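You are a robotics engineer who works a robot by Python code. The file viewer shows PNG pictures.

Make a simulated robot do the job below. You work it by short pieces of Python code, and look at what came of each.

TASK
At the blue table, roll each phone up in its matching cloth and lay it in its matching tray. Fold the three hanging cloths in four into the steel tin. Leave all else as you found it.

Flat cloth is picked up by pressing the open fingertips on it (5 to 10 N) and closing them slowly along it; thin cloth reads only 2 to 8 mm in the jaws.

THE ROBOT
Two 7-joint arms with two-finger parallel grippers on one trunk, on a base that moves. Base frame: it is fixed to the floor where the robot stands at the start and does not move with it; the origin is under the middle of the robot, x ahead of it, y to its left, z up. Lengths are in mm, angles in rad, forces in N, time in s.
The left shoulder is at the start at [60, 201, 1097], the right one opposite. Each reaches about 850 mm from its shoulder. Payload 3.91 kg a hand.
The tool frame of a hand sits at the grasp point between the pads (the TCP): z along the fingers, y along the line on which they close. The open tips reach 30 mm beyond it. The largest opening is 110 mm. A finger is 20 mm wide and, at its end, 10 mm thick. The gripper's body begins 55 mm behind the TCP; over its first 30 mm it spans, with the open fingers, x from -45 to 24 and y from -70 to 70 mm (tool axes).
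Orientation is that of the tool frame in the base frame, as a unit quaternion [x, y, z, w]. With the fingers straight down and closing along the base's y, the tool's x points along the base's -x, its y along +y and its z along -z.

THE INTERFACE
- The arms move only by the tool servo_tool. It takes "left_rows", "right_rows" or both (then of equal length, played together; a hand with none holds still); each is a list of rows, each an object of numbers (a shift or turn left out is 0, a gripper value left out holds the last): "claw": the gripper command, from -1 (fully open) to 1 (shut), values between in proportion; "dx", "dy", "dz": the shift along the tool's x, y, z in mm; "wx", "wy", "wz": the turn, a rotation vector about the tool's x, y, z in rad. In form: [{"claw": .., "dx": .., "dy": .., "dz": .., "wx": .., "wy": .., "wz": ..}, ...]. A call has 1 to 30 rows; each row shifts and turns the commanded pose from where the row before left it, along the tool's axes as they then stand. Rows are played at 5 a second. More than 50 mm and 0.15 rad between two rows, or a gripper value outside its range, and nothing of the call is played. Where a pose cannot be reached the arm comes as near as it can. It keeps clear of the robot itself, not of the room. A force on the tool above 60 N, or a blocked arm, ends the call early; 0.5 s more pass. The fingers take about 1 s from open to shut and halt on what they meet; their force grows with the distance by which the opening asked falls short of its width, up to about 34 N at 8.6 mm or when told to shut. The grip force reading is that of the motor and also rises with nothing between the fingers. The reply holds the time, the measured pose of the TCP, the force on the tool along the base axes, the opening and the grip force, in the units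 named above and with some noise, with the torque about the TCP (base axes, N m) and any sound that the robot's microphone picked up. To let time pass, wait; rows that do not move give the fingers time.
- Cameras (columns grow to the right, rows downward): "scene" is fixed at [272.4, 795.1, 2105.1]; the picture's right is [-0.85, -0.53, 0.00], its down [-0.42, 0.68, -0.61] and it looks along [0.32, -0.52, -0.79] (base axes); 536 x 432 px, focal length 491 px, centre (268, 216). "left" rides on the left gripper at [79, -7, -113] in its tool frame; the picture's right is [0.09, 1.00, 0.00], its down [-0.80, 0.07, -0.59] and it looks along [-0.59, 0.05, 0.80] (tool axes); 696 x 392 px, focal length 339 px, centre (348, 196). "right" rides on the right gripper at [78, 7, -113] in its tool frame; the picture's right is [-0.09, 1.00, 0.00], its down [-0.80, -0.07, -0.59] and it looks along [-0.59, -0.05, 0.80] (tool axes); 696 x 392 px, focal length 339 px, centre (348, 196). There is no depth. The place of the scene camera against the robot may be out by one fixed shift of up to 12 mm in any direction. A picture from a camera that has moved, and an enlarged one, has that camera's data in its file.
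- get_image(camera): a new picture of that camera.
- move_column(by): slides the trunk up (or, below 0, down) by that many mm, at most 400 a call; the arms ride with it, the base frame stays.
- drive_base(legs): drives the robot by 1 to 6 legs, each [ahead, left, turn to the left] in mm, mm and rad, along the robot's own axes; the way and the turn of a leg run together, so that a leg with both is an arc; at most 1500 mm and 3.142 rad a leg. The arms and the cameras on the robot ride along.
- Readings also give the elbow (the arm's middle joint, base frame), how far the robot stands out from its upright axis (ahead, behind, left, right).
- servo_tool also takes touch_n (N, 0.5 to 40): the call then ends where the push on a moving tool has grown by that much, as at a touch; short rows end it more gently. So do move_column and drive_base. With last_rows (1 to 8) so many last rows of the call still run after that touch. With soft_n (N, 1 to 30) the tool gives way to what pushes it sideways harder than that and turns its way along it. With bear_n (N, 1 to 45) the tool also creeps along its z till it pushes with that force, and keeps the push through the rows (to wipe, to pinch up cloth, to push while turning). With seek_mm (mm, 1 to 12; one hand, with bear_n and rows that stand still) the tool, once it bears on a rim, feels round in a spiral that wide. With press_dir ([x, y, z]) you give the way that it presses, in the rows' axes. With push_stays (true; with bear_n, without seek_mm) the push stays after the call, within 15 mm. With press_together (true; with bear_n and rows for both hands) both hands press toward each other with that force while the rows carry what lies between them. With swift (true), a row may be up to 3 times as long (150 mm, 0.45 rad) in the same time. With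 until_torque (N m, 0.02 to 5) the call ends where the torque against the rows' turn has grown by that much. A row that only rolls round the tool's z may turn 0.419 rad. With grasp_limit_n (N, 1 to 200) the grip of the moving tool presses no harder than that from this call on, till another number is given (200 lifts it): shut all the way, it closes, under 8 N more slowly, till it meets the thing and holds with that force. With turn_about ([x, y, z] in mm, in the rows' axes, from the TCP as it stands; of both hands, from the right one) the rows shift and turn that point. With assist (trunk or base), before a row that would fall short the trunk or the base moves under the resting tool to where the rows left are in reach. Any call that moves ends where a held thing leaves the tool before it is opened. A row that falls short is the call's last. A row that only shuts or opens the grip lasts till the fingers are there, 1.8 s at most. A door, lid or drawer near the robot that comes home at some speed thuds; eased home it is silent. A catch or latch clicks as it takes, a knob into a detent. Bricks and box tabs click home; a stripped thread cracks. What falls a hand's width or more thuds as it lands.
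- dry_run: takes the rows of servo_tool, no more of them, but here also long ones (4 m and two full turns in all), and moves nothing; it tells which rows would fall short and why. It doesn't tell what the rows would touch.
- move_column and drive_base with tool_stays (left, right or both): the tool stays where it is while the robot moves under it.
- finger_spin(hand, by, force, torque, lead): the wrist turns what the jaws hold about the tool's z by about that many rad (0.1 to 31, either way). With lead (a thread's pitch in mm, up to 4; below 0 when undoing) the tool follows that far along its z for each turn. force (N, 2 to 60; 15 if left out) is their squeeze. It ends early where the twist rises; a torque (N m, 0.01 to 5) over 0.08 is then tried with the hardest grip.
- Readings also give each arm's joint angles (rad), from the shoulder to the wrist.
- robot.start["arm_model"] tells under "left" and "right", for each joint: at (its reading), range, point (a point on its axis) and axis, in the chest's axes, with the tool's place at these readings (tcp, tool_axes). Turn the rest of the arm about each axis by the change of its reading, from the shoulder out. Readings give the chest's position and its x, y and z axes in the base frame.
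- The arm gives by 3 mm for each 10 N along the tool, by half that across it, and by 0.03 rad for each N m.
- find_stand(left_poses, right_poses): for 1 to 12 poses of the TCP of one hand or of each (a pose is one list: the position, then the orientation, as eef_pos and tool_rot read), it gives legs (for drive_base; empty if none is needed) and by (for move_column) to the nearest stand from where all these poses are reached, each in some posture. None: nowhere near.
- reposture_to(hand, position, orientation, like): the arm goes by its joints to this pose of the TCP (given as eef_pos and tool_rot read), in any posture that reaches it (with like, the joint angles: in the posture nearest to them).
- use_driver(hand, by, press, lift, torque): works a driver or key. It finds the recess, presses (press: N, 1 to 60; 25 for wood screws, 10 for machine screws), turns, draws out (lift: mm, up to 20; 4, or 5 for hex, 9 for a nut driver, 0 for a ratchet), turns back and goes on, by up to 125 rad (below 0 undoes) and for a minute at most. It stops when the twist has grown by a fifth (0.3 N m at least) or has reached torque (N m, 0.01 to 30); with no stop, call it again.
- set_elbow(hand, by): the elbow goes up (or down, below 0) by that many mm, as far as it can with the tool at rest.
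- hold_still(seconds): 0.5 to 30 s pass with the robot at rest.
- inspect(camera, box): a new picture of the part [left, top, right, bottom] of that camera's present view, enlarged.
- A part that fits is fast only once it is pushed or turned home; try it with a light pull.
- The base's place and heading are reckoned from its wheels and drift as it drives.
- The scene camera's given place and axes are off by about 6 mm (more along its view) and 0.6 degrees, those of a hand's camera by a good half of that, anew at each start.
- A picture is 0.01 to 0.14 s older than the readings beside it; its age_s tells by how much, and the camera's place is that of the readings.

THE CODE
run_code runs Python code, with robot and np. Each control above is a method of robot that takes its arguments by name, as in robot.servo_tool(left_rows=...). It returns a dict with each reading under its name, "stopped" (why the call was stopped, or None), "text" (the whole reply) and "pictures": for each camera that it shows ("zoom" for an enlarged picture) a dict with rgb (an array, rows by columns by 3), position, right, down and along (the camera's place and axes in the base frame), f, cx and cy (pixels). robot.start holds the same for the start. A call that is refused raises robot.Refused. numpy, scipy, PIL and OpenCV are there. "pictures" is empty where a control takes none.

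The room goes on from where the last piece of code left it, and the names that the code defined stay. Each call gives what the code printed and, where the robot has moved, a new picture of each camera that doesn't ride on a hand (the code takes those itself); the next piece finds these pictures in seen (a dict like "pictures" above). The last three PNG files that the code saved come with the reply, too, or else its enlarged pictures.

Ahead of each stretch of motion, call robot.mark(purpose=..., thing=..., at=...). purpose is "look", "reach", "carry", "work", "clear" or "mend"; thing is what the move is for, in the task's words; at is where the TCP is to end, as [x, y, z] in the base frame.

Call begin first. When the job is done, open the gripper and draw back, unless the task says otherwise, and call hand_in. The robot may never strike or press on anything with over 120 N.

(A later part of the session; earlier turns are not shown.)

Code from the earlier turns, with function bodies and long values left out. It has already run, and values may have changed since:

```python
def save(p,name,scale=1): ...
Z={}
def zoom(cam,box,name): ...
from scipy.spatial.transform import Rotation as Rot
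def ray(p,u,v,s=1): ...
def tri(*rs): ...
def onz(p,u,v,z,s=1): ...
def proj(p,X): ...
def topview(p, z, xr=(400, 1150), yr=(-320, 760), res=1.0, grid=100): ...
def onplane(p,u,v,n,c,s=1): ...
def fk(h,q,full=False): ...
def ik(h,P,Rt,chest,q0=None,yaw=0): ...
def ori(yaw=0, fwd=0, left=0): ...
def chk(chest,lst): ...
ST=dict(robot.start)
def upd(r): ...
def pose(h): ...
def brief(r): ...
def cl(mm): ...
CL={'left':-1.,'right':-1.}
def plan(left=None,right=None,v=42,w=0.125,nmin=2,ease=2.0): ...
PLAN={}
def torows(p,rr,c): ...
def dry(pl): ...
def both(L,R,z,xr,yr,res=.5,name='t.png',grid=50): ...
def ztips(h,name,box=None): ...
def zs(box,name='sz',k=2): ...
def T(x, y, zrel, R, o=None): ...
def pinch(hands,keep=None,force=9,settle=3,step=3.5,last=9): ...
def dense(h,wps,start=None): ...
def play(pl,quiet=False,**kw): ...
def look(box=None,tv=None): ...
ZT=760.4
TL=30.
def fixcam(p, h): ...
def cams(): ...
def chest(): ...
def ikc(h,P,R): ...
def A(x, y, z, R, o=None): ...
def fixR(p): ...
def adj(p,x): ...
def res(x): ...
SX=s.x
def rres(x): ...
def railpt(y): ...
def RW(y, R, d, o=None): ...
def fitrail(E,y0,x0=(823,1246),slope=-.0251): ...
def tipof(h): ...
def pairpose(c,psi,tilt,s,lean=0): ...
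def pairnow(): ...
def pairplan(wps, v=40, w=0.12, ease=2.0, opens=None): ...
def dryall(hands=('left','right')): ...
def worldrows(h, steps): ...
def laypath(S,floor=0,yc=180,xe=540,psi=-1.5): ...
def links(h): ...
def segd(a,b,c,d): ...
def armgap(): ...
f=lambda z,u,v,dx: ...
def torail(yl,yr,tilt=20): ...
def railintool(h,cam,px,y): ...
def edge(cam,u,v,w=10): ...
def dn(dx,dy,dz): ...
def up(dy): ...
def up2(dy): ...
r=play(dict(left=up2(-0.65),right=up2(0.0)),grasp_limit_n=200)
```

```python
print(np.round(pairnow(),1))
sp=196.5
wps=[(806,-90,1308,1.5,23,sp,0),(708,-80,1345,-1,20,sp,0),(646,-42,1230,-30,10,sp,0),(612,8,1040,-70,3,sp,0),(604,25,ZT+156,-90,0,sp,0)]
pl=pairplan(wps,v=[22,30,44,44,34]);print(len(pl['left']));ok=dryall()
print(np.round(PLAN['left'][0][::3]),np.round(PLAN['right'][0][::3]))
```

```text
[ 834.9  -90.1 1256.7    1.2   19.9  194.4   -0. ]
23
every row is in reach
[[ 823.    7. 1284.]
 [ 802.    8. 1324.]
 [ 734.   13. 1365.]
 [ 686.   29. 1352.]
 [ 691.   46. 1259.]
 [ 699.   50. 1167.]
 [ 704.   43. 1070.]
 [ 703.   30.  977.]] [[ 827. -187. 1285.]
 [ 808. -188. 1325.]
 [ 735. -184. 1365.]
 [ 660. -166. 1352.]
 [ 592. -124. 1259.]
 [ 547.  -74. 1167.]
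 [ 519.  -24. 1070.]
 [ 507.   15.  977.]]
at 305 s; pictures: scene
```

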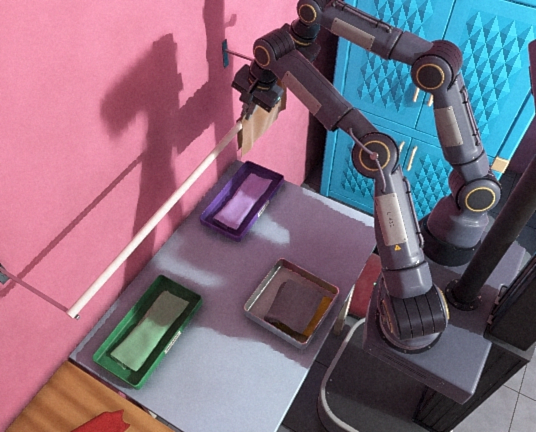

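```python
Rc=np.array(ST['chest axes']).T
def fkw(h,q):
    P,R,pts=fk(h,q,True);return Rc@P+chest(),Rc@R,np.vstack([pts[[1,3,5]],P])@Rc.T+chest()
def ikstep(h,q,p,R):
    for it in range(12):
        P0,R0,_=fkw(h,q);e=np.r_[(p-P0)/1000,Rot.from_matrix(R@R0.T).as_rotvec()*.3]
        J=np.zeros((6,7))
        for j in range(7):
            d=q.copy();d[j]+=1e-4;P1,R1,_=fkw(h,d);J[:,j]=np.r_[(P1-P0)/1000,Rot.from_matrix(R1@R0.T).as_rotvec()*.3]/1e-4
        q=q+J.T@np.linalg.solve(J@J.T+1e-5*np.eye(6),e)
        if np.linalg.norm(e)<1e-4:break
    return q
def simgap(W,q0=None):
    q={h:np.array(ST[h+'_joint angles']) for h in('left','right')} if q0 is None else dict(q0)
    W=np.vstack([pairnow()]+W)
    for i in range(len(W)-1):
        for t in np.linspace(0,1,5)[1:]:
            x=W[i]*(1-t)+W[i+1]*t;pp=pairpose(x[:3],*x[3:])
            for h in q:q[h]=ikstep(h,q[h],*pp[h])
        A_,B_=fkw('left',q['left'])[2],fkw('right',q['right'])[2]
        G=np.array([[segd(A_[i],A_[i+1],B_[j],B_[j+1]) for j in range(3)] for i in range(3)])
        print(np.round(x[:5]),'gap',round(G.min()),np.unravel_index(G.argmin(),G.shape),np.round(A_[1]),np.round(B_[1]),np.round(q['left'],1),np.round(q['right'],1))
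    return q
lay=[(604,-20,ZT+114,-90,-5,sp,0),(604,-82,ZT+58,-90,-15,sp,0),(604,-135,ZT+12,-90,-24,sp,0)]
after=[(604,-165,ZT+26,-90,-20,sp,0),(604,-130,ZT+40,-45,-10,170,0),(604,-88,ZT+30,0,0,120,0)]
print(np.round(fkw('left',np.array(ST['left_joint angles']))[0]),np.round(pose('left')[0]))
q=simgap([np.array(x,float) for x in wps+lay+after])
```

```text
[ 821.    7. 1286.] [ 823.    7. 1284.]
[ 806.  -90. 1308.    2.   23.] gap 197 (np.int64(2), np.int64(2)) [ 440.   64. 1383.] [ 416. -199. 1443.] [-0.9  1.  -1.4  0.5 -2.5 -1.6  1.8] [-0.5  0.5 -0.5  0.8 -0.1  1.4 -1.6]
[ 708.  -80. 1345.   -1.   20.] gap 197 (np.int64(2), np.int64(2)) [ 355.   63. 1425.] [ 334. -227. 1468.] [-1.2  0.9 -1.5  0.8 -2.6 -1.7  1.7] [-0.8  0.3 -0.5  1.1 -0.3  1.5 -1.4]
[ 646.  -42. 1230.  -30.   10.] gap 175 (np.int64(1), np.int64(1)) [ 349.   79. 1434.] [ 288. -256. 1469.] [-1.2  0.8 -1.3  1.2 -2.6 -1.5  1.1] [-1.   0.1 -0.6  1.6 -0.4  1.5 -0.5]
[ 612.    8. 1040.  -70.    3.] gap 103 (np.int64(1), np.int64(1)) [ 414.   62. 1398.] [ 326. -163. 1473.] [-1.   1.  -1.   1.5 -2.6 -1.1  0.4] [-1.1  0.4 -0.5  2.1 -0.2  0.9  0.4]
[604.  25. 916. -90.   0.] gap 69 (np.int64(1), np.int64(1)) [ 459.   37. 1346.] [ 390.  -54. 1430.] [-0.9  1.2 -0.8  1.5 -2.6 -0.9  0. ] [-1.   0.8 -0.4  2.1  0.1  0.5  0.6]
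[604. -20. 874. -90.  -5.] gap 58 (np.int64(1), np.int64(1)) [ 457.   -6. 1298.] [ 449.  -92. 1411.] [-1.   1.4 -0.8  1.3 -2.6 -0.9  0.2] [-0.8  0.8 -0.3  2.3  0.1  0.2  0.4]
[604. -82. 818. -90. -15.] gap 88 (np.int64(1), np.int64(1)) [ 452.  -50. 1207.] [ 530. -220. 1347.] [-1.   1.7 -0.9  0.9 -2.6 -1.1  0.5] [-0.1  0.9 -0.1  2.3 -0.1 -0.1  0.1]
[ 604. -135.  772.  -90.  -24.] gap 143 (np.int64(1), np.int64(1)) [ 488.  -21. 1074.] [ 519. -358. 1272.] [-0.8  2.  -1.   0.1 -2.7 -1.6  0.8] [ 0.5  1.   0.1  2.2 -0.4 -0.  -0.1]
[ 604. -165.  786.  -90.  -20.] gap 154 (np.int64(1), np.int64(2)) [ 508.   18. 1026.] [ 506. -352. 1300.] [-0.6  2.1 -1.  -0.4 -2.7 -1.8  0.9] [ 0.4  0.9 -0.   2.2 -0.4 -0.  -0.1]
[ 604. -130.  800.  -45.  -10.] gap 170 (np.int64(2), np.int64(2)) [498. 118. 920.] [ 518. -299. 1329.] [-0.1  2.4 -0.9 -1.1 -2.8 -2.1  1.6] [ 0.2  0.9 -0.1  2.1 -0.7  0.3 -0.3]
[604. -88. 790.   0.   0.] gap 120 (np.int64(2), np.int64(2)) [404. 132. 847.] [ 546. -233. 1320.] [ 0.1  2.7 -0.8 -1.7 -3.1 -2.2  2.2] [-0.   1.  -0.1  2.  -1.   0.3 -0.6]
at 305 s; pictures: none, as the robot has not moved
```

```python
def nullmove(h,q,dirv,n=200):
    p,R,_=fkw(h,q)
    for k in range(n):
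        J=np.zeros((6,7));Je=np.zeros((3,7));P0,R0,L0=fkw(h,q)
        for j in range(7):
            d=q.copy();d[j]+=1e-4;P1,R1,L1=fkw(h,d);J[:,j]=np.r_[(P1-P0)/1000,Rot.from_matrix(R1@R0.T).as_rotvec()*.3]/1e-4;Je[:,j]=(L1[1]-L0[1])/1e-4
        nv=np.linalg.svd(J)[2][-1];g=(Je@nv)@dirv
        if abs(g)<2:break
        q=ikstep(h,q+np.sign(g)*nv*0.03,p,R)
    return q
q0={h:np.array(ST[h+'_joint angles']) for h in('left','right')}
q1=dict(q0);q1['left']=nullmove('left',q0['left'],np.array([0,0,1.]))
print(np.round(fkw('left',q1['left'])[2]),np.round(q1['left'],2))
q=simgap([np.array(x,float) for x in wps+lay+after],q1)
```

```text
[[ 267.  226. 1141.]
 [ 478.  127. 1386.]
 [ 751.    6. 1478.]
 [ 821.    7. 1286.]] [-0.7  0.9 -0.4  0.5 -3.3 -1.6  2. ]
[ 806.  -90. 1308.    2.   23.] gap 197 (np.int64(2), np.int64(2)) [ 450.  132. 1409.] [ 416. -199. 1443.] [-0.8  0.9 -0.5  0.5 -3.3 -1.6  2. ] [-0.5  0.5 -0.5  0.8 -0.1  1.4 -1.6]
[ 708.  -80. 1345.   -1.   20.] gap 197 (np.int64(2), np.int64(2)) [ 379.  169. 1455.] [ 334. -227. 1468.] [-1.   0.6 -0.5  0.8 -3.3 -1.6  2.1] [-0.8  0.3 -0.5  1.1 -0.3  1.5 -1.4]
[ 646.  -42. 1230.  -30.   10.] gap 196 (np.int64(1), np.int64(1)) [ 385.  211. 1458.] [ 288. -256. 1469.] [-0.8  0.5 -0.4  1.2 -3.3 -1.4  1.5] [-1.   0.1 -0.6  1.6 -0.4  1.5 -0.5]
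[ 612.    8. 1040.  -70.    3.] gap 161 (np.int64(1), np.int64(1)) [ 460.  192. 1417.] [ 326. -163. 1473.] [-0.6  0.7 -0.2  1.5 -3.3 -1.1  0.9] [-1.1  0.4 -0.5  2.1 -0.2  0.9  0.4]
[604.  25. 916. -90.   0.] gap 156 (np.int64(1), np.int64(1)) [ 514.  158. 1362.] [ 390.  -54. 1430.] [-0.5  1.  -0.1  1.5 -3.4 -0.8  0.6] [-1.   0.8 -0.4  2.1  0.1  0.5  0.6]
[604. -20. 874. -90.  -5.] gap 150 (np.int64(1), np.int64(1)) [ 524.  101. 1322.] [ 449.  -92. 1411.] [-0.6  1.2 -0.2  1.3 -3.4 -0.9  0.7] [-0.8  0.8 -0.3  2.3  0.1  0.2  0.4]
[604. -82. 818. -90. -15.] gap 144 (np.int64(1), np.int64(1)) [ 520.   22. 1237.] [ 530. -220. 1347.] [-0.7  1.5 -0.2  0.9 -3.4 -1.1  0.9] [-0.1  0.9 -0.1  2.3 -0.1 -0.1  0.1]
[ 604. -135.  772.  -90.  -24.] gap 148 (np.int64(1), np.int64(1)) [ 496.  -14. 1078.] [ 519. -358. 1272.] [-0.7  2.  -0.2  0.1 -3.4 -1.6  0.9] [ 0.5  1.   0.1  2.2 -0.4 -0.  -0.1]
[ 604. -165.  786.  -90.  -20.] gap 146 (np.int64(1), np.int64(2)) [ 491.  -17. 1066.] [ 506. -352. 1300.] [-0.7  2.  -0.2 -0.  -3.4 -1.6  0.8] [ 0.4  0.9 -0.   2.2 -0.4 -0.  -0.1]
[ 604. -130.  800.  -45.  -10.] gap 163 (np.int64(1), np.int64(2)) [442.  46. 915.] [ 518. -299. 1329.] [-0.5  2.5 -0.1 -1.1 -3.4 -2.1  1.3] [ 0.2  0.9 -0.1  2.1 -0.7  0.3 -0.3]
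[604. -88. 790.   0.   0.] gap 120 (np.int64(2), np.int64(2)) [357.  65. 858.] [ 546. -233. 1320.] [-0.5  2.8  0.  -1.7 -3.5 -2.1  1.9] [-0.   1.  -0.1  2.  -1.   0.3 -0.6]
at 305 s; pictures: none, as the robot has not moved
```

```python
def whole(W):
    W=np.vstack([pairnow()]+[np.array(x,float) for x in W]);X=[W[0]]
    n=max(1,30//(len(W)-1))
    for i in range(len(W)-1):
        for t in np.linspace(0,1,n+1)[1:]:X.append(W[i]*(1-t)+W[i+1]*t)
    out={}
    for h in('left','right'):
        ps=[pose(h)]+[pairpose(x[:3],*x[3:])[h] for x in X[1:]]
        out[h+'_rows']=torows(np.array([a[0] for a in ps]),[a[1] for a in ps],np.full(len(ps),CL[h]))
    print('rows per leg',n);
    try: print(robot.dry_run(**out)['text'])
    except robot.Refused as e: print('refused',e)
whole(wps+lay)
whole(wps+lay+after[:1])
m=lambda x:(x[0],x[1],x[2],-x[3],-x[4],x[5],x[6])
wpsB=wps[:2]+[(646,-42,1230,30,10,sp,0),(612,8,1040,70,3,sp,0),(604,25,ZT+156,90,0,sp,0)]
layB=[m(x) for x in lay];afterB=[m(x) for x in after]
whole(wpsB+layB+afterB[:1])
q=simgap([np.array(x,float) for x in wpsB+layB+afterB])
```

```text
rows per leg 3
left hand would fall short: row 19 (row 19: the arm would meet the other arm; short by 22.0 mm and 0.035 rad; another posture of the arm reaches the last pose; with assist the robot looks for a place from which the rows are in reach)
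rows per leg 3
left hand would fall short: row 19, 26, 27 (row 19: the arm would meet the other arm; short by 22.0 mm and 0.035 rad; the last pose is in reach with the trunk moved by -50.0 mm; with assist the robot looks for a place from which the rows are in reach)
rows per leg 3
left hand would fall short: row 13, 14, 15, 16, 17, 18, 19, 20, 21, 22, 23, 24, 25, 26, 27 (row 13: the arm would meet the robot's body; short by 37.0 mm and 0.105 rad; another posture of the arm reaches the last pose; with assist the robot looks for a place from which the rows are in reach)
[ 806.  -90. 1308.    2.   23.] gap 197 (np.int64(2), np.int64(2)) [ 440.   64. 1383.] [ 416. -199. 1443.] [-0.9  1.  -1.4  0.5 -2.5 -1.6  1.8] [-0.5  0.5 -0.5  0.8 -0.1  1.4 -1.6]
[ 708.  -80. 1345.   -1.   20.] gap 197 (np.int64(2), np.int64(2)) [ 355.   63. 1425.] [ 334. -227. 1468.] [-1.2  0.9 -1.5  0.8 -2.6 -1.7  1.7] [-0.8  0.3 -0.5  1.1 -0.3  1.5 -1.4]
[ 646.  -42. 1230.   30.   10.] gap 188 (np.int64(1), np.int64(1)) [ 254.   22. 1411.] [ 356. -220. 1464.] [-1.6  1.  -1.7  1.5 -2.6 -1.6  2.1] [-0.7  0.3 -0.4  1.3 -0.1  1.4 -1.9]
[ 612.    8. 1040.   70.    3.] gap 152 (np.int64(1), np.int64(0)) [ 219.  -47. 1335.] [ 451. -155. 1422.] [-1.7  1.3 -1.6  2.  -2.2 -1.3  2.5] [-0.6  0.7 -0.3  1.5 -0.1  1.  -2.4]
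[604.  25. 916.  90.   0.] gap 105 (np.int64(1), np.int64(0)) [ 240.  -84. 1274.] [ 510. -102. 1362.] [-1.6  1.5 -1.3  2.1 -1.8 -1.2  2.8] [-0.5  1.  -0.2  1.5 -0.2  0.8 -2.6]
[604. -20. 874.  90.   5.] gap 91 (np.int64(1), np.int64(0)) [ 224.  -98. 1230.] [ 530. -144. 1347.] [-1.7  1.7 -1.2  2.  -1.8 -1.2  3. ] [-0.4  1.  -0.2  1.6 -0.2  0.7 -2.7]
[604. -82. 818.  90.  15.] gap 63 (np.int64(1), np.int64(0)) [ 219. -108. 1165.] [ 555. -236. 1304.] [-1.7  1.8 -1.1  1.6 -1.9 -1.2  3.4] [-0.   1.  -0.   1.6 -0.2  0.5 -3. ]
[ 604. -135.  772.   90.   24.] gap 70 (np.int64(1), np.int64(0)) [ 245. -110. 1110.] [ 551. -324. 1244.] [-1.6  2.  -1.2  1.2 -2.  -1.4  3.7] [ 0.3  1.1  0.2  1.5 -0.2  0.5 -3.3]
[ 604. -165.  786.   90.   20.] gap 61 (np.int64(1), np.int64(0)) [ 249. -111. 1123.] [ 544. -322. 1265.] [-1.6  2.  -1.2  1.2 -2.  -1.4  3.7] [ 0.3  1.1  0.1  1.6 -0.2  0.5 -3.2]
[ 604. -130.  800.   45.   10.] gap 76 (np.int64(1), np.int64(0)) [ 247. -108. 1191.] [ 539. -243. 1328.] [-1.6  1.8 -1.   1.7 -1.8 -0.9  2.4] [-0.   0.9 -0.3  1.9  0.1  0.2 -2.6]
[604. -88. 790.   0.   0.] gap 68 (np.int64(0), np.int64(0)) [ 366.  -88. 1219.] [ 540. -122. 1330.] [-1.3  1.7 -1.   1.7 -1.8 -0.9  1.3] [-0.4  1.1 -0.5  2.   0.5  0.2 -2. ]
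at 305 s; pictures: scene
```

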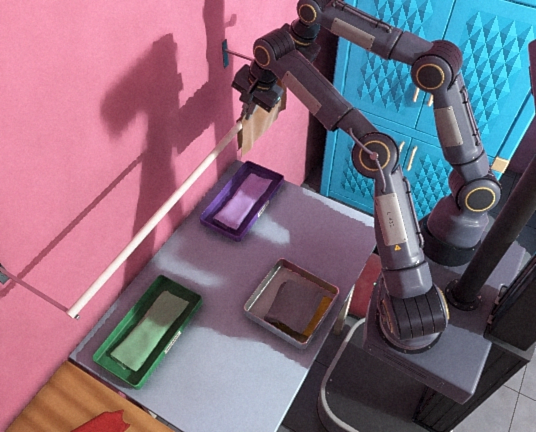

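```python
def ikfix(h,q,p,R,j0,val):
    q=q.copy();q[j0]=val;idx=[j for j in range(7) if j!=j0]
    for it in range(25):
        P0,R0,_=fkw(h,q);e=np.r_[(p-P0)/1000,Rot.from_matrix(R@R0.T).as_rotvec()*.3]
        J=np.zeros((6,6))
        for k,j in enumerate(idx):
            d=q.copy();d[j]+=1e-4;P1,R1,_=fkw(h,d);J[:,k]=np.r_[(P1-P0)/1000,Rot.from_matrix(R1@R0.T).as_rotvec()*.3]/1e-4
        q[idx]+=J.T@np.linalg.solve(J@J.T+1e-5*np.eye(6),e)
        if np.linalg.norm(e)<1e-4:break
    return q
def simgap2(W,q0=None,lim=-2.78,dz=0,force=False):
    q={h:np.array(ST[h+'_joint angles']) for h in('left','right')} if q0 is None else dict(q0)
    W=np.vstack([pairnow()]+[np.array(x,float) for x in W])
    for i in range(len(W)-1):
        for t in np.linspace(0,1,5)[1:]:
            x=W[i]*(1-t)+W[i+1]*t;x[2]-=dz*min(1,max(0,(i+t-2)/2));pp=pairpose(x[:3],*x[3:])
            for h in q:q[h]=ikstep(h,q[h],*pp[h])
            if q['left'][4]<lim or force:q['left']=ikfix('left',q['left'],*pp['left'],4,lim)
        A_,B_=fkw('left',q['left'])[2],fkw('right',q['right'])[2]
        G=np.array([[segd(A_[i],A_[i+1],B_[j],B_[j+1]) for j in range(3)] for i in range(3)])
        print(np.round(x[:5]),'gap',round(G.min()),np.round(A_[1]),np.round(B_[1]),np.round(q['left'],1),np.round(q['right'],1))
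    return q
print('left elbow raised to the wrist limit');simgap2(wps+lay+after[:1],force=True)
print('trunk -80');simgap2(wps+lay+after,dz=-80)
print('both');simgap2(wps+lay+after,dz=-80,force=True);
```

```text
left elbow raised to the wrist limit
[ 806.  -90. 1308.    2.   23.] gap 196 [ 438.   89. 1399.] [ 416. -199. 1443.] [-0.9  1.  -1.1  0.5 -2.8 -1.6  1.9] [-0.5  0.5 -0.5  0.8 -0.1  1.4 -1.6]
[ 708.  -80. 1345.   -1.   20.] gap 196 [ 353.   92. 1440.] [ 334. -227. 1468.] [-1.2  0.8 -1.3  0.8 -2.8 -1.6  1.8] [-0.8  0.3 -0.5  1.1 -0.3  1.5 -1.4]
[ 646.  -42. 1230.  -30.   10.] gap 184 [ 352.  116. 1449.] [ 288. -256. 1469.] [-1.2  0.7 -1.1  1.2 -2.8 -1.4  1.2] [-1.   0.1 -0.6  1.6 -0.4  1.5 -0.5]
[ 612.    8. 1040.  -70.    3.] gap 122 [ 423.   97. 1412.] [ 326. -163. 1473.] [-0.9  0.9 -0.8  1.5 -2.8 -1.1  0.5] [-1.1  0.4 -0.5  2.1 -0.2  0.9  0.4]
[604.  25. 916. -90.   0.] gap 102 [ 472.   67. 1358.] [ 390.  -54. 1430.] [-0.8  1.1 -0.7  1.5 -2.8 -0.8  0.2] [-1.   0.8 -0.4  2.1  0.1  0.5  0.6]
[604. -20. 874. -90.  -5.] gap 84 [ 473.   19. 1312.] [ 449.  -92. 1411.] [-0.9  1.3 -0.7  1.3 -2.8 -0.9  0.3] [-0.8  0.8 -0.3  2.3  0.1  0.2  0.4]
[604. -82. 818. -90. -15.] gap 99 [ 464.  -38. 1218.] [ 530. -220. 1347.] [-0.9  1.6 -0.7  0.9 -2.8 -1.1  0.6] [-0.1  0.9 -0.1  2.3 -0.1 -0.1  0.1]
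[ 604. -135.  772.  -90.  -24.] gap 143 [ 488.  -21. 1074.] [ 519. -358. 1272.] [-0.8  2.  -0.9  0.1 -2.8 -1.6  0.8] [ 0.5  1.   0.1  2.2 -0.4 -0.  -0.1]
[ 604. -165.  786.  -90.  -20.] gap 142 [ 485.  -26. 1085.] [ 506. -352. 1300.] [-0.8  2.  -0.8  0.1 -2.8 -1.6  0.8] [ 0.4  0.9 -0.   2.2 -0.4 -0.  -0.1]
trunk -80
[ 806.  -90. 1308.    2.   23.] gap 197 [ 440.   64. 1383.] [ 416. -199. 1443.] [-0.9  1.  -1.4  0.5 -2.5 -1.6  1.8] [-0.5  0.5 -0.5  0.8 -0.1  1.4 -1.6]
[ 708.  -80. 1345.   -1.   20.] gap 197 [ 355.   63. 1425.] [ 334. -227. 1468.] [-1.2  0.9 -1.5  0.8 -2.6 -1.7  1.7] [-0.8  0.3 -0.5  1.1 -0.3  1.5 -1.4]
[ 646.  -42. 1270.  -30.   10.] gap 178 [ 355.   86. 1436.] [ 288. -254. 1469.] [-1.2  0.8 -1.4  1.1 -2.6 -1.6  1.1] [-1.1  0.1 -0.6  1.5 -0.4  1.6 -0.6]
[ 612.    8. 1120.  -70.    3.] gap 88 [ 395.   75. 1416.] [ 301. -205. 1476.] [-1.1  0.9 -1.1  1.3 -2.6 -1.4  0.4] [-1.2  0.3 -0.5  1.9 -0.2  1.2  0.4]
[604.  25. 996. -90.   0.] gap 80 [ 429.   48. 1380.] [ 343. -107. 1462.] [-1.   1.1 -0.9  1.4 -2.6 -1.1  0.1] [-1.2  0.6 -0.5  2.1  0.   0.7  0.7]
[604. -20. 954. -90.  -5.] gap 77 [ 432.    6. 1338.] [ 376. -132. 1457.] [-1.   1.2 -0.9  1.3 -2.6 -1.1  0.2] [-0.9  0.6 -0.5  2.3  0.   0.5  0.5]
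[604. -82. 898. -90. -15.] gap 92 [ 437.  -43. 1256.] [ 448. -224. 1421.] [-1.   1.5 -0.9  1.  -2.7 -1.2  0.5] [-0.3  0.6 -0.2  2.4  0.1  0.2  0. ]
[ 604. -135.  852.  -90.  -24.] gap 127 [ 465.  -48. 1154.] [ 466. -345. 1355.] [-0.9  1.8 -0.9  0.4 -2.7 -1.6  0.7] [ 0.4  0.7  0.1  2.3 -0.   0.1 -0.3]
[ 604. -165.  866.  -90.  -20.] gap 134 [ 474.  -41. 1148.] [ 446. -332. 1381.] [-0.9  1.8 -0.9  0.3 -2.7 -1.6  0.7] [ 0.3  0.6  0.   2.3 -0.   0.2 -0.3]
[ 604. -130.  880.  -45.  -10.] gap 151 [ 432.  -39. 1272.] [ 459. -288. 1394.] [-1.1  1.5 -0.9  1.2 -2.5 -1.2  1.1] [ 0.1  0.6 -0.1  2.1 -0.4  0.5 -0.6]
[604. -88. 870.   0.   0.] gap 120 [ 370.  -48. 1311.] [ 493. -247. 1380.] [-1.3  1.4 -0.9  1.7 -2.1 -0.9  1.5] [-0.1  0.7 -0.   2.  -0.7  0.5 -0.8]
both
[ 806.  -90. 1308.    2.   23.] gap 196 [ 438.   89. 1399.] [ 416. -199. 1443.] [-0.9  1.  -1.1  0.5 -2.8 -1.6  1.9] [-0.5  0.5 -0.5  0.8 -0.1  1.4 -1.6]
[ 708.  -80. 1345.   -1.   20.] gap 196 [ 353.   92. 1440.] [ 334. -227. 1468.] [-1.2  0.8 -1.3  0.8 -2.8 -1.6  1.8] [-0.8  0.3 -0.5  1.1 -0.3  1.5 -1.4]
[ 646.  -42. 1270.  -30.   10.] gap 185 [ 357.  119. 1449.] [ 288. -254. 1469.] [-1.2  0.7 -1.1  1.1 -2.8 -1.6  1.2] [-1.1  0.1 -0.6  1.5 -0.4  1.6 -0.6]
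[ 612.    8. 1120.  -70.    3.] gap 104 [ 400.  102. 1426.] [ 301. -205. 1476.] [-1.   0.8 -0.9  1.3 -2.8 -1.3  0.5] [-1.2  0.3 -0.5  1.9 -0.2  1.2  0.4]
[604.  25. 996. -90.   0.] gap 99 [ 438.   74. 1390.] [ 343. -107. 1462.] [-0.9  1.  -0.8  1.4 -2.8 -1.   0.2] [-1.2  0.6 -0.5  2.1  0.   0.7  0.7]
[604. -20. 954. -90.  -5.] gap 98 [ 445.   28. 1351.] [ 376. -132. 1457.] [-1.   1.2 -0.8  1.3 -2.8 -1.   0.3] [-0.9  0.6 -0.5  2.3  0.   0.5  0.5]
[604. -82. 898. -90. -15.] gap 102 [ 447.  -32. 1266.] [ 448. -224. 1421.] [-1.   1.5 -0.8  1.  -2.8 -1.2  0.5] [-0.3  0.6 -0.2  2.4  0.1  0.2  0. ]
[ 604. -135.  852.  -90.  -24.] gap 129 [ 467.  -46. 1157.] [ 466. -345. 1355.] [-0.9  1.8 -0.9  0.4 -2.8 -1.5  0.7] [ 0.4  0.7  0.1  2.3 -0.   0.1 -0.3]
[ 604. -165.  866.  -90.  -20.] gap 136 [ 477.  -39. 1151.] [ 446. -332. 1381.] [-0.9  1.8 -0.8  0.3 -2.8 -1.6  0.8] [ 0.3  0.6  0.   2.3 -0.   0.2 -0.3]
[ 604. -130.  880.  -45.  -10.] gap 162 [ 462.   -1. 1298.] [ 459. -288. 1394.] [-0.9  1.4 -0.6  1.2 -2.8 -1.1  1.2] [ 0.1  0.6 -0.1  2.1 -0.4  0.5 -0.6]
[604. -88. 870.   0.   0.] gap 120 [ 438.   35. 1362.] [ 493. -247. 1380.] [-1.   1.1 -0.5  1.7 -2.8 -0.6  1.9] [-0.1  0.7 -0.   2.  -0.7  0.5 -0.8]
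at 305 s; pictures: none, as the robot has not moved
```

```python
def pairpose(c,psi,tilt,s,lean=0,tw=0):
    Rz=Rot.from_euler('z',psi,degrees=True).as_matrix();u=Rz@[0,1,0];out={}
    for h,sg in(('left',1),('right',-1)):
        R=Rz@Rot.from_euler('y',-(tilt+sg*tw),degrees=True).as_matrix()@Rot.from_euler('x',-sg*lean,degrees=True).as_matrix()@ori(-sg*90)
        out[h]=(np.array(c)+sg*u*s/2-TL*R[:,2],R)
    return out
def pairnow():
    a,b=tipof('left'),tipof('right');d=a-b;psi=np.degrees(np.arctan2(-d[0],d[1]))
    f=Rot.from_euler('z',psi,degrees=True).apply([1,0,0]);u=d/np.linalg.norm(d)
    zl,zr=pose('left')[1][:,2],pose('right')[1][:,2]
    tl,tr=np.degrees(np.arctan2(zl@f,-zl[2])),np.degrees(np.arctan2(zr@f,-zr[2]))
    return np.r_[(a+b)/2,psi,(tl+tr)/2,np.linalg.norm(d),np.degrees(np.arcsin((zr-zl)@u/2)),(tl-tr)/2]
print(np.round(pairnow(),1))
wps=[(806,-90,1308,1.5,23,sp,0,0),(708,-80,1345,-1,20,sp,0,0),(646,-42,1230,-30,9,sp,0,2),(612,8,1040,-70,1,sp,0,6),(604,26,ZT+156,-90,-3,sp,0,8)]
lay=[(604,-19,ZT+114,-90,-7,sp,0,9),(604,-81,ZT+58,-90,-14,sp,0,7),(604,-133,ZT+12,-90,-21,sp,0,3)]
after=[(604,-163,ZT+26,-90,-13,sp,0,4),(604,-130,ZT+42,-45,-5,170,0,2),(604,-86,ZT+30,0,0,120,0,0)]
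simgap2(wps+lay+after)
whole(wps+lay+after[:1]);whole(wps+lay+after)
```

```text
[ 834.9  -90.1 1256.7    1.2   19.9  194.4   -0.     0. ]
[ 806.  -90. 1308.    2.   23.] gap 197 [ 440.   64. 1383.] [ 416. -199. 1443.] [-0.9  1.  -1.4  0.5 -2.5 -1.6  1.8] [-0.5  0.5 -0.5  0.8 -0.1  1.4 -1.6]
[ 708.  -80. 1345.   -1.   20.] gap 197 [ 355.   63. 1425.] [ 334. -227. 1468.] [-1.2  0.9 -1.5  0.8 -2.6 -1.7  1.7] [-0.8  0.3 -0.5  1.1 -0.3  1.5 -1.4]
[ 646.  -42. 1230.  -30.    9.] gap 182 [ 346.   80. 1436.] [ 292. -251. 1470.] [-1.2  0.8 -1.3  1.2 -2.6 -1.5  1.1] [-1.   0.2 -0.6  1.6 -0.3  1.5 -0.6]
[ 612.    8. 1040.  -70.    1.] gap 136 [ 412.   74. 1406.] [ 329. -181. 1473.] [-1.   0.9 -1.   1.5 -2.6 -1.1  0.3] [-1.1  0.4 -0.6  2.1 -0.   0.9  0.2]
[604.  26. 916. -90.  -3.] gap 125 [ 466.   55. 1355.] [ 414.  -99. 1434.] [-0.9  1.1 -0.8  1.5 -2.5 -0.9 -0. ] [-0.9  0.7 -0.4  2.2  0.3  0.3  0.3]
[604. -19. 874. -90.  -7.] gap 137 [ 468.   16. 1314.] [ 483. -170. 1399.] [-0.9  1.3 -0.8  1.4 -2.5 -0.9  0.1] [-0.4  0.8 -0.1  2.3  0.3  0.1  0. ]
[604. -81. 818. -90. -14.] gap 142 [ 458.  -38. 1232.] [ 527. -281. 1327.] [-1.   1.6 -0.8  1.1 -2.6 -1.   0.4] [ 0.1  0.9  0.   2.3  0.1 -0.1 -0.2]
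[ 604. -133.  772.  -90.  -21.] gap 145 [ 467.  -46. 1125.] [ 518. -360. 1270.] [-0.9  1.9 -0.9  0.5 -2.6 -1.3  0.7] [ 0.5  1.   0.1  2.2 -0.1 -0.  -0.4]
[ 604. -163.  786.  -90.  -13.] gap 146 [ 465.  -48. 1153.] [ 518. -327. 1308.] [-0.9  1.8 -0.8  0.6 -2.6 -1.2  0.6] [ 0.3  0.9 -0.1  2.3 -0.  -0.  -0.3]
[ 604. -130.  802.  -45.   -5.] gap 154 [ 440.  -46. 1243.] [ 526. -248. 1343.] [-1.   1.6 -0.8  1.3 -2.3 -0.9  0.9] [-0.   0.9 -0.3  2.1 -0.3  0.2 -0.6]
[604. -86. 790.   0.   0.] gap 119 [ 405.  -58. 1263.] [ 546. -192. 1328.] [-1.1  1.5 -0.8  1.7 -2.  -0.7  1.4] [-0.2  1.  -0.2  2.  -0.6  0.2 -0.9]
rows per leg 3
every row is in reach
rows per leg 2
every row is in reach
at 305 s; pictures: scene
```

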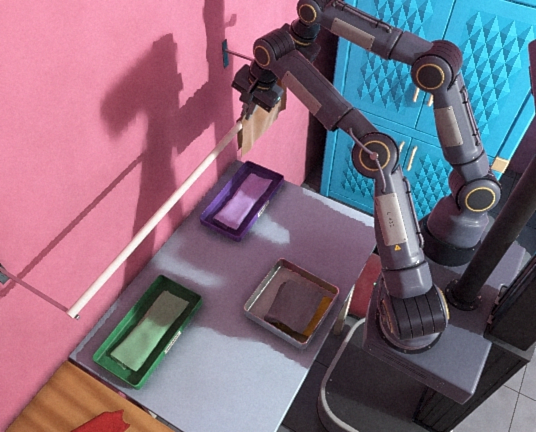

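```python
robot.mark(purpose='carry',thing='brown hanging cloth',at=[702,26,946])
pl=pairplan(wps,v=[22,30,44,44,34])
if dryall():
    r=play(pl);armgap();print(np.round(pairnow(),1),ST['left_elbow'],ST['right_elbow'])
    L,R=look([220,150,400,330])
```

```text
every row is in reach
rows 24 t=311.2 stop=None
 left p=[701.9, 29.6, 945.9] F=[0.2, 0.7, 0.1] open=3.0 grip=5.1
 right p=[507.8, 19.4, 943.6] F=[-0.5, -0.4, 0.4] open=3.0 grip=8.3
[[171.9 118.6 210.5]
 [171.9 115.7 144.4]
 [418.1 204.1 193.5]]
[604.9  26.  915.1 -89.4  -2.8 194.1   0.1   7.9] [460.0, 48.0, 1352.0] [414.0, -98.0, 1433.0]
at 311 s; pictures: scene, lr.png, sz.png
```

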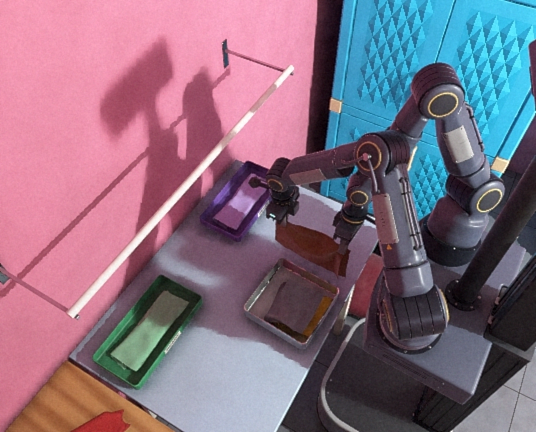

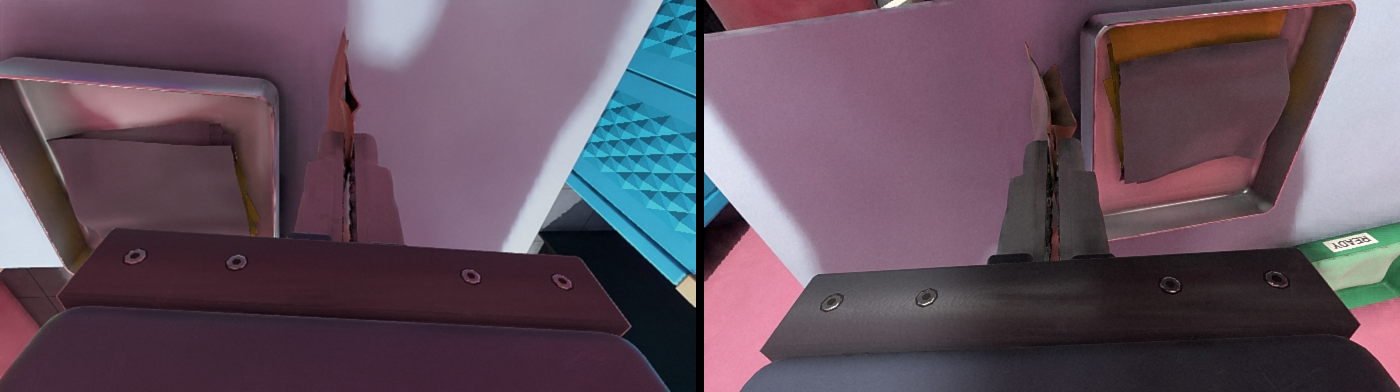

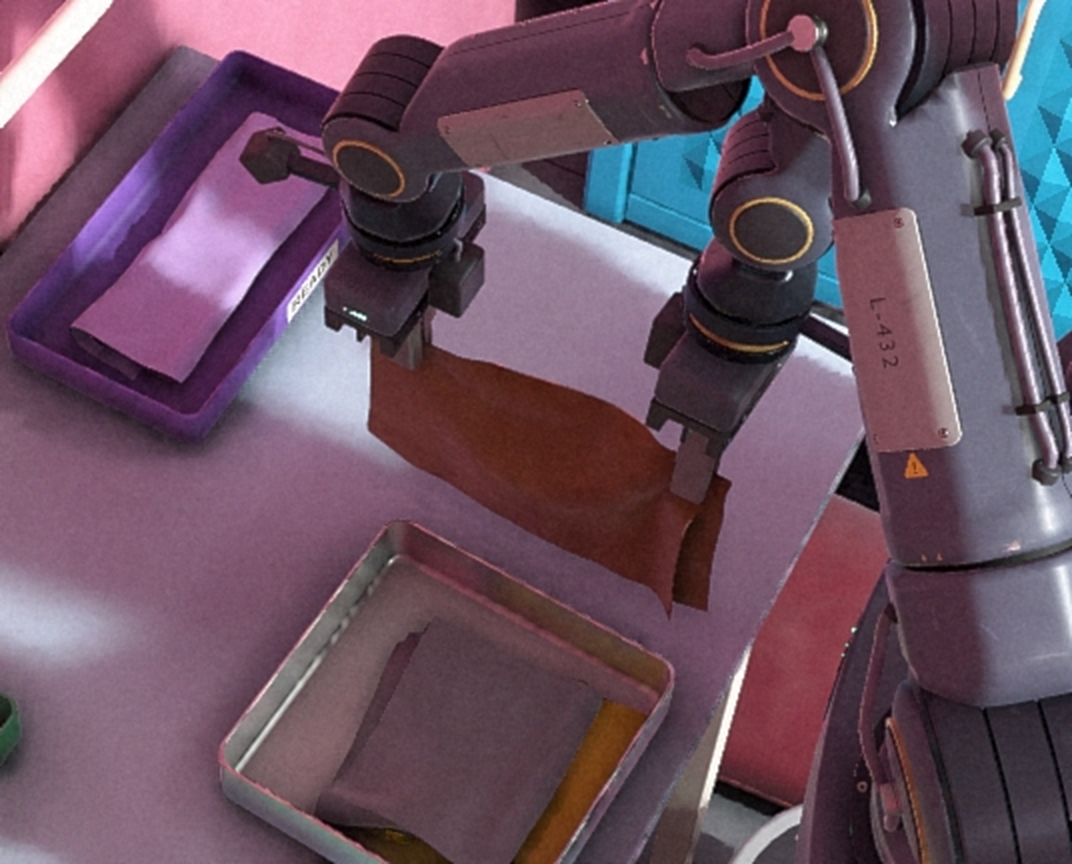

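```python
ztips('left','zl',[250,15,450,170]);ztips('right','zr',[250,15,450,170])
S2=adj(Z['sz'],SX)
for uv in [(369,430),(670,617),(708,610)]:
    print(uv,np.round(onplane(S2,uv[0],uv[1],np.array([0,1.,0]),np.array([0,26.,0]),2)) if True else 0)
```

```text
(369, 430) [746.  26. 761.]
(670, 617) [511.  26. 718.]
(708, 610) [487.  26. 748.]
at 311 s; pictures: zl.png, zr.png
```

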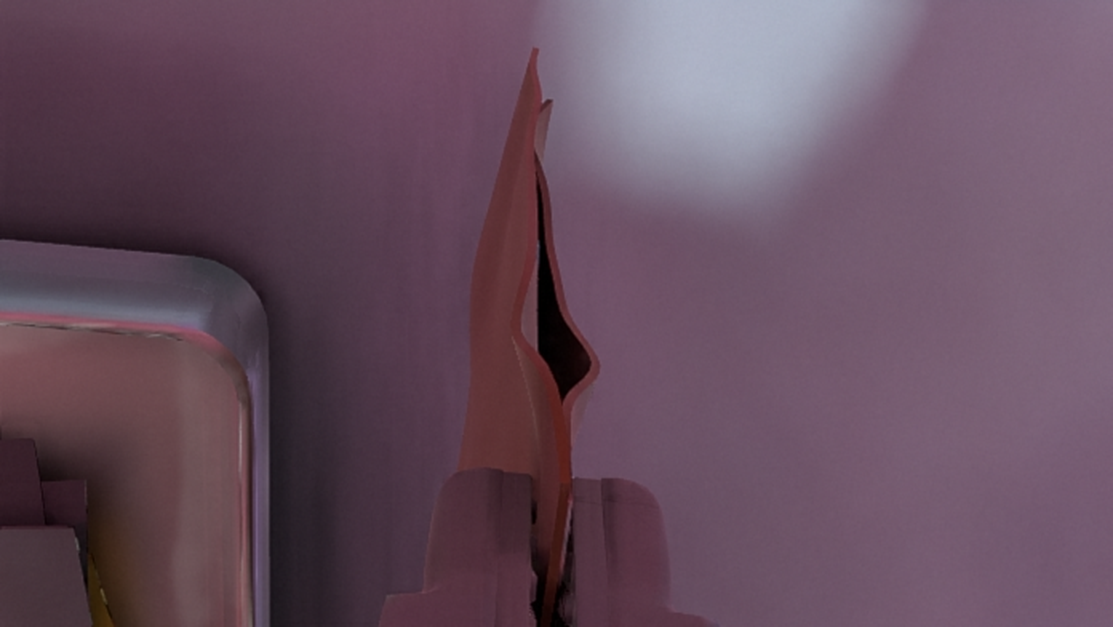

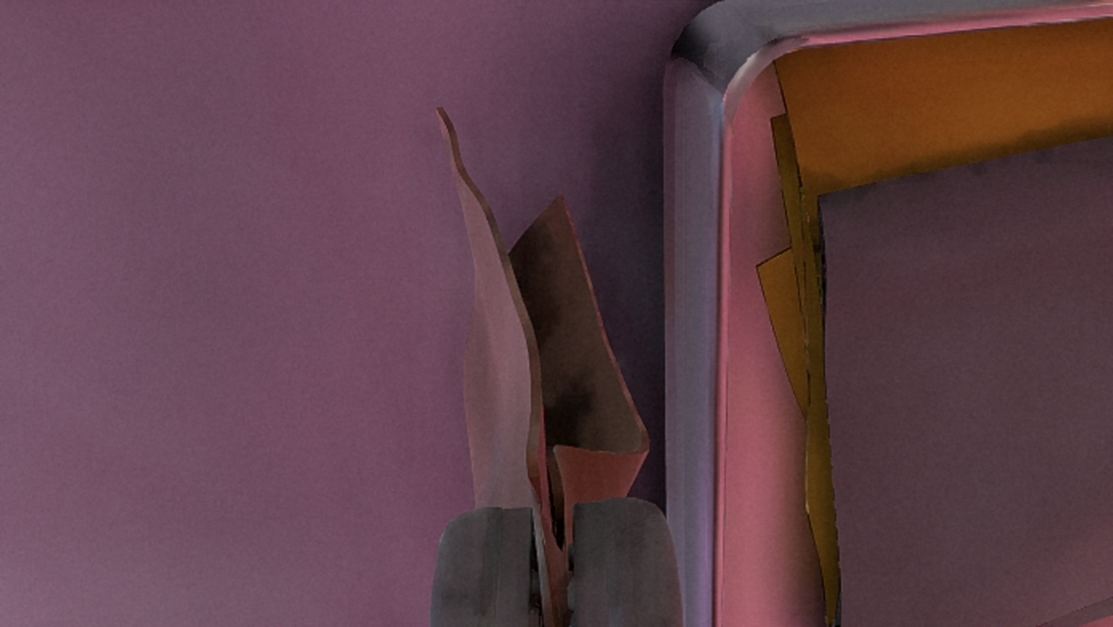

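```python
robot.mark(purpose='work',thing='brown hanging cloth',at=[703,-142,801])
sp=199
lay=[(604,-19,ZT+114,-90,-7,sp,0,9),(604,-81,ZT+58,-90,-14,sp,0,7),(604,-133,ZT+12,-90,-21,sp,0,3)]
pl=pairplan(lay,v=[20,22,18])
if dryall():
    r=play(pl);armgap();print(np.round(pairnow(),1),ST['left_elbow'],ST['right_elbow'])
    L,R=look([240,150,400,300],(ZT+4,(440,780),(-230,90)))
```

```text
every row is in reach
rows 14 t=314.6 stop=None
 left p=[703.1, -143.2, 800.8] F=[0.2, 0.4, 0.2] open=3.0 grip=4.7
 right p=[504.1, -145.2, 798.9] F=[-0.9, -0.7, 1.0] open=3.0 grip=7.9
[[224.5 222.8 227. ]
 [224.5 143.2 145.2]
 [359.3 199.9 199.1]]
[ 603.6 -133.4  771.9  -90.3  -21.   199.1   -0.1    3.1] [461.0, -48.0, 1121.0] [517.0, -359.0, 1270.0]
at 315 s; pictures: scene, lr.png, t.png, sz.png
```

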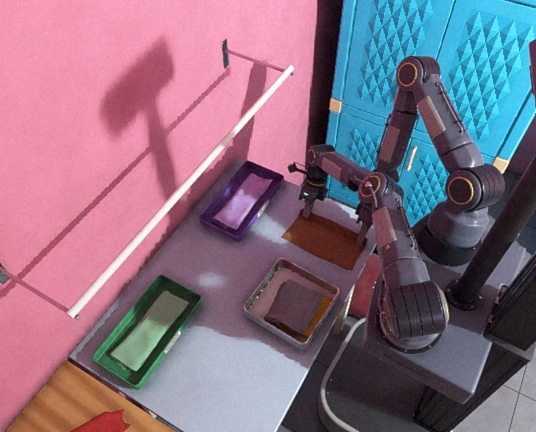

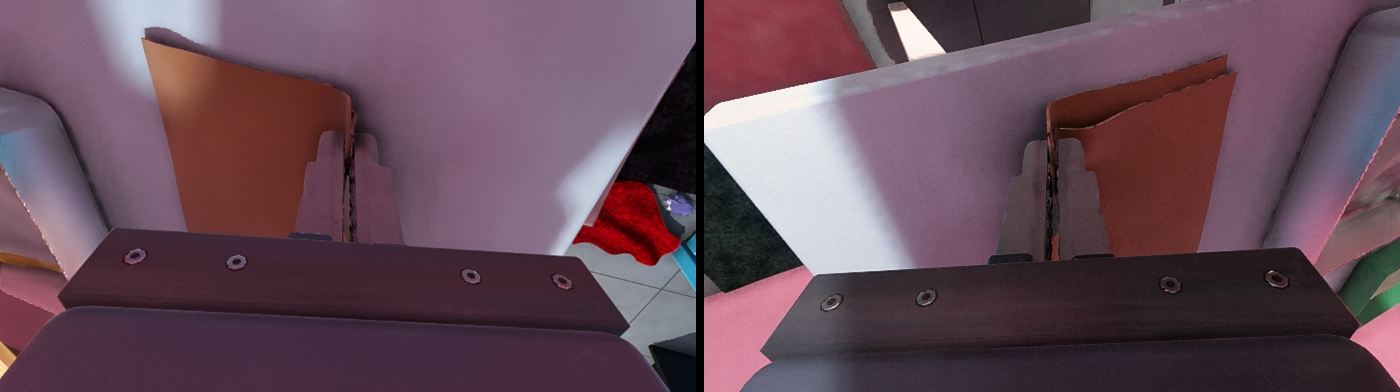

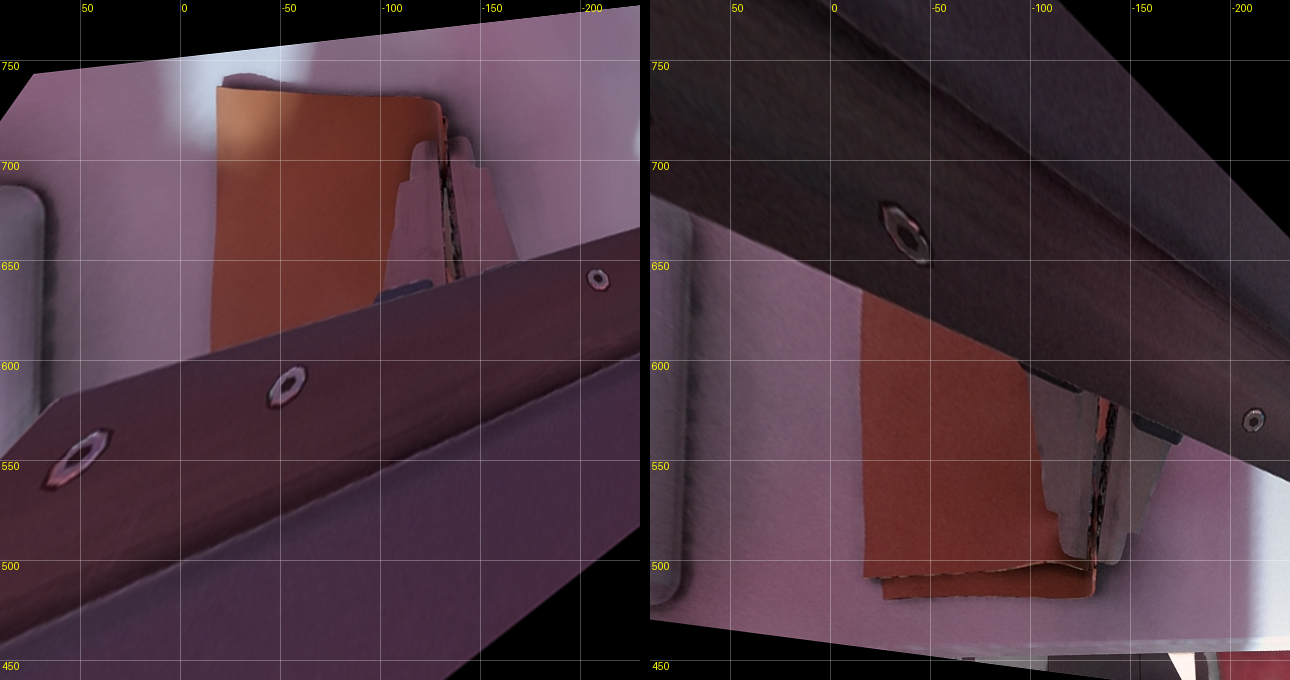

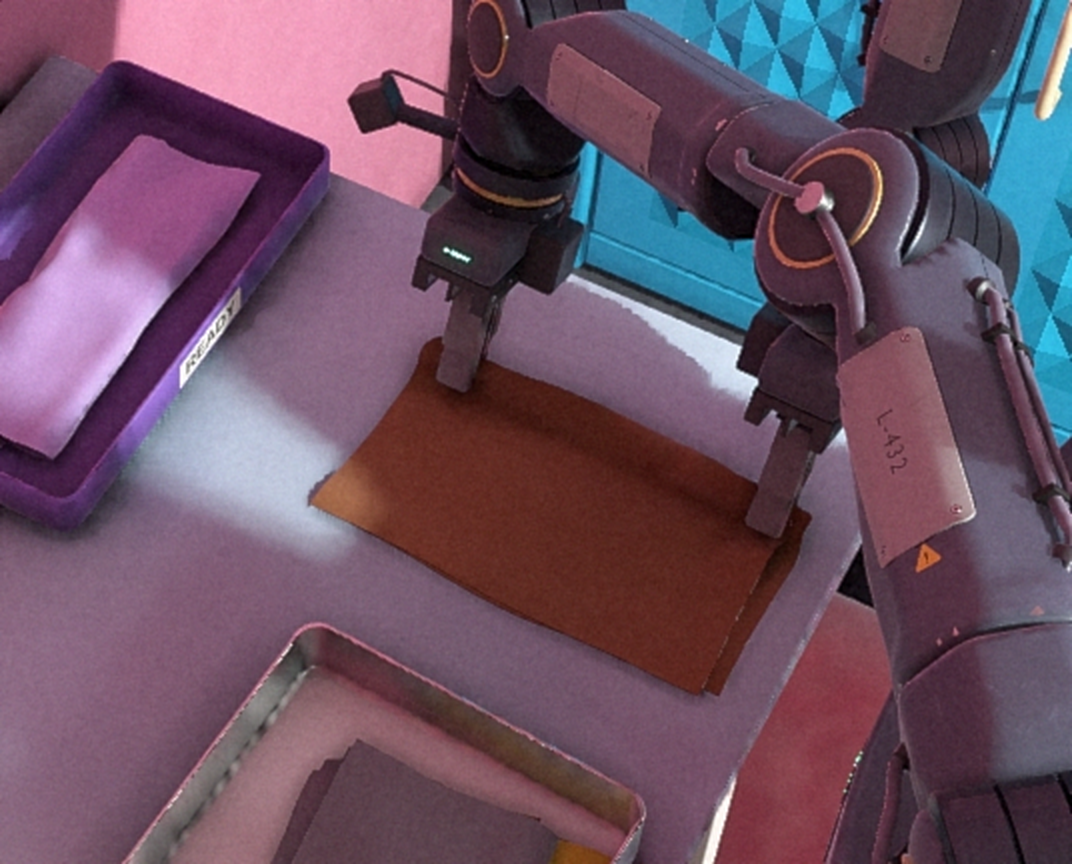

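```python
robot.mark(purpose='work',thing='brown hanging cloth',at=[612,-29,820])
after=[(604,-134,ZT+13,-90,-21,sp,0,3),(604,-149,ZT+16,-90,-17,sp,0,3.5),(604,-164,ZT+26,-90,-13,sp,0,4),(606,-135,ZT+46,-48,-5,172,0,2),(612,-89,ZT+32,0,0,120,0,0)]
pl=pairplan(after,v=[0.6,10,14,40,40],opens=[16,16,18,50,72]);print(len(pl['left']))
print(np.round(PLAN['left'][0][:9]),np.round(PLAN['left'][2][:9],2))
ok=dryall()
```

```text
23
[[ 703. -143.  801.]
 [ 703. -143.  801.]
 [ 703. -143.  801.]
 [ 703. -143.  801.]
 [ 704. -143.  802.]
 [ 704. -146.  803.]
 [ 704. -156.  806.]
 [ 704. -167.  814.]
 [ 703. -166.  819.]] [1.  1.  0.9 0.8 0.8 0.7 0.7 0.7 0.6]
every row is in reach
at 315 s; pictures: scene
```

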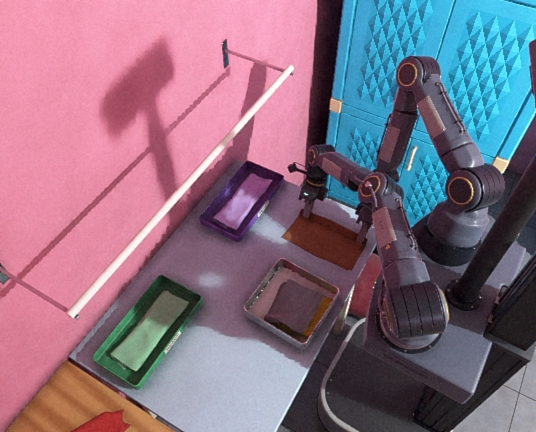

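```python
pl=pairplan(after,v=[1.5,10,14,40,40],opens=[16,16,18,50,72])
for h in pl:
    for x in pl[h]: x['claw']=min(x['claw'],cl(16))
    pl[h]=[dict(claw=cl(16))]+pl[h]
print(np.round(PLAN['left'][0][:7]))
r=play(pl);armgap();print(np.round(pairnow(),1),ST['left_elbow'],ST['right_elbow'])
L,R=look([240,150,400,300],(ZT+4,(440,780),(-230,90)))
```

```text
[[ 703. -143.  801.]
 [ 703. -143.  801.]
 [ 703. -143.  802.]
 [ 704. -147.  803.]
 [ 704. -157.  806.]
 [ 704. -168.  814.]
 [ 703. -166.  819.]]
rows 22 t=320.1 stop=None
 left p=[612.0, -29.3, 823.1] F=[-0.2, 0.5, 0.4] open=72.0 grip=0.0
 right p=[612.0, -149.2, 822.8] F=[-0.3, 0.0, 0.2] open=72.4 grip=0.0
[[121.  208.6 319.6]
 [121.  118.6 118.6]
 [330.3 119.6 119.6]]
[611.9 -89.1 793.    0.   -0.1 119.9  -0.   -0. ] [390.0, -69.0, 1247.0] [543.0, -204.0, 1329.0]
at 320 s; pictures: scene, lr.png, t.png, sz.png
```

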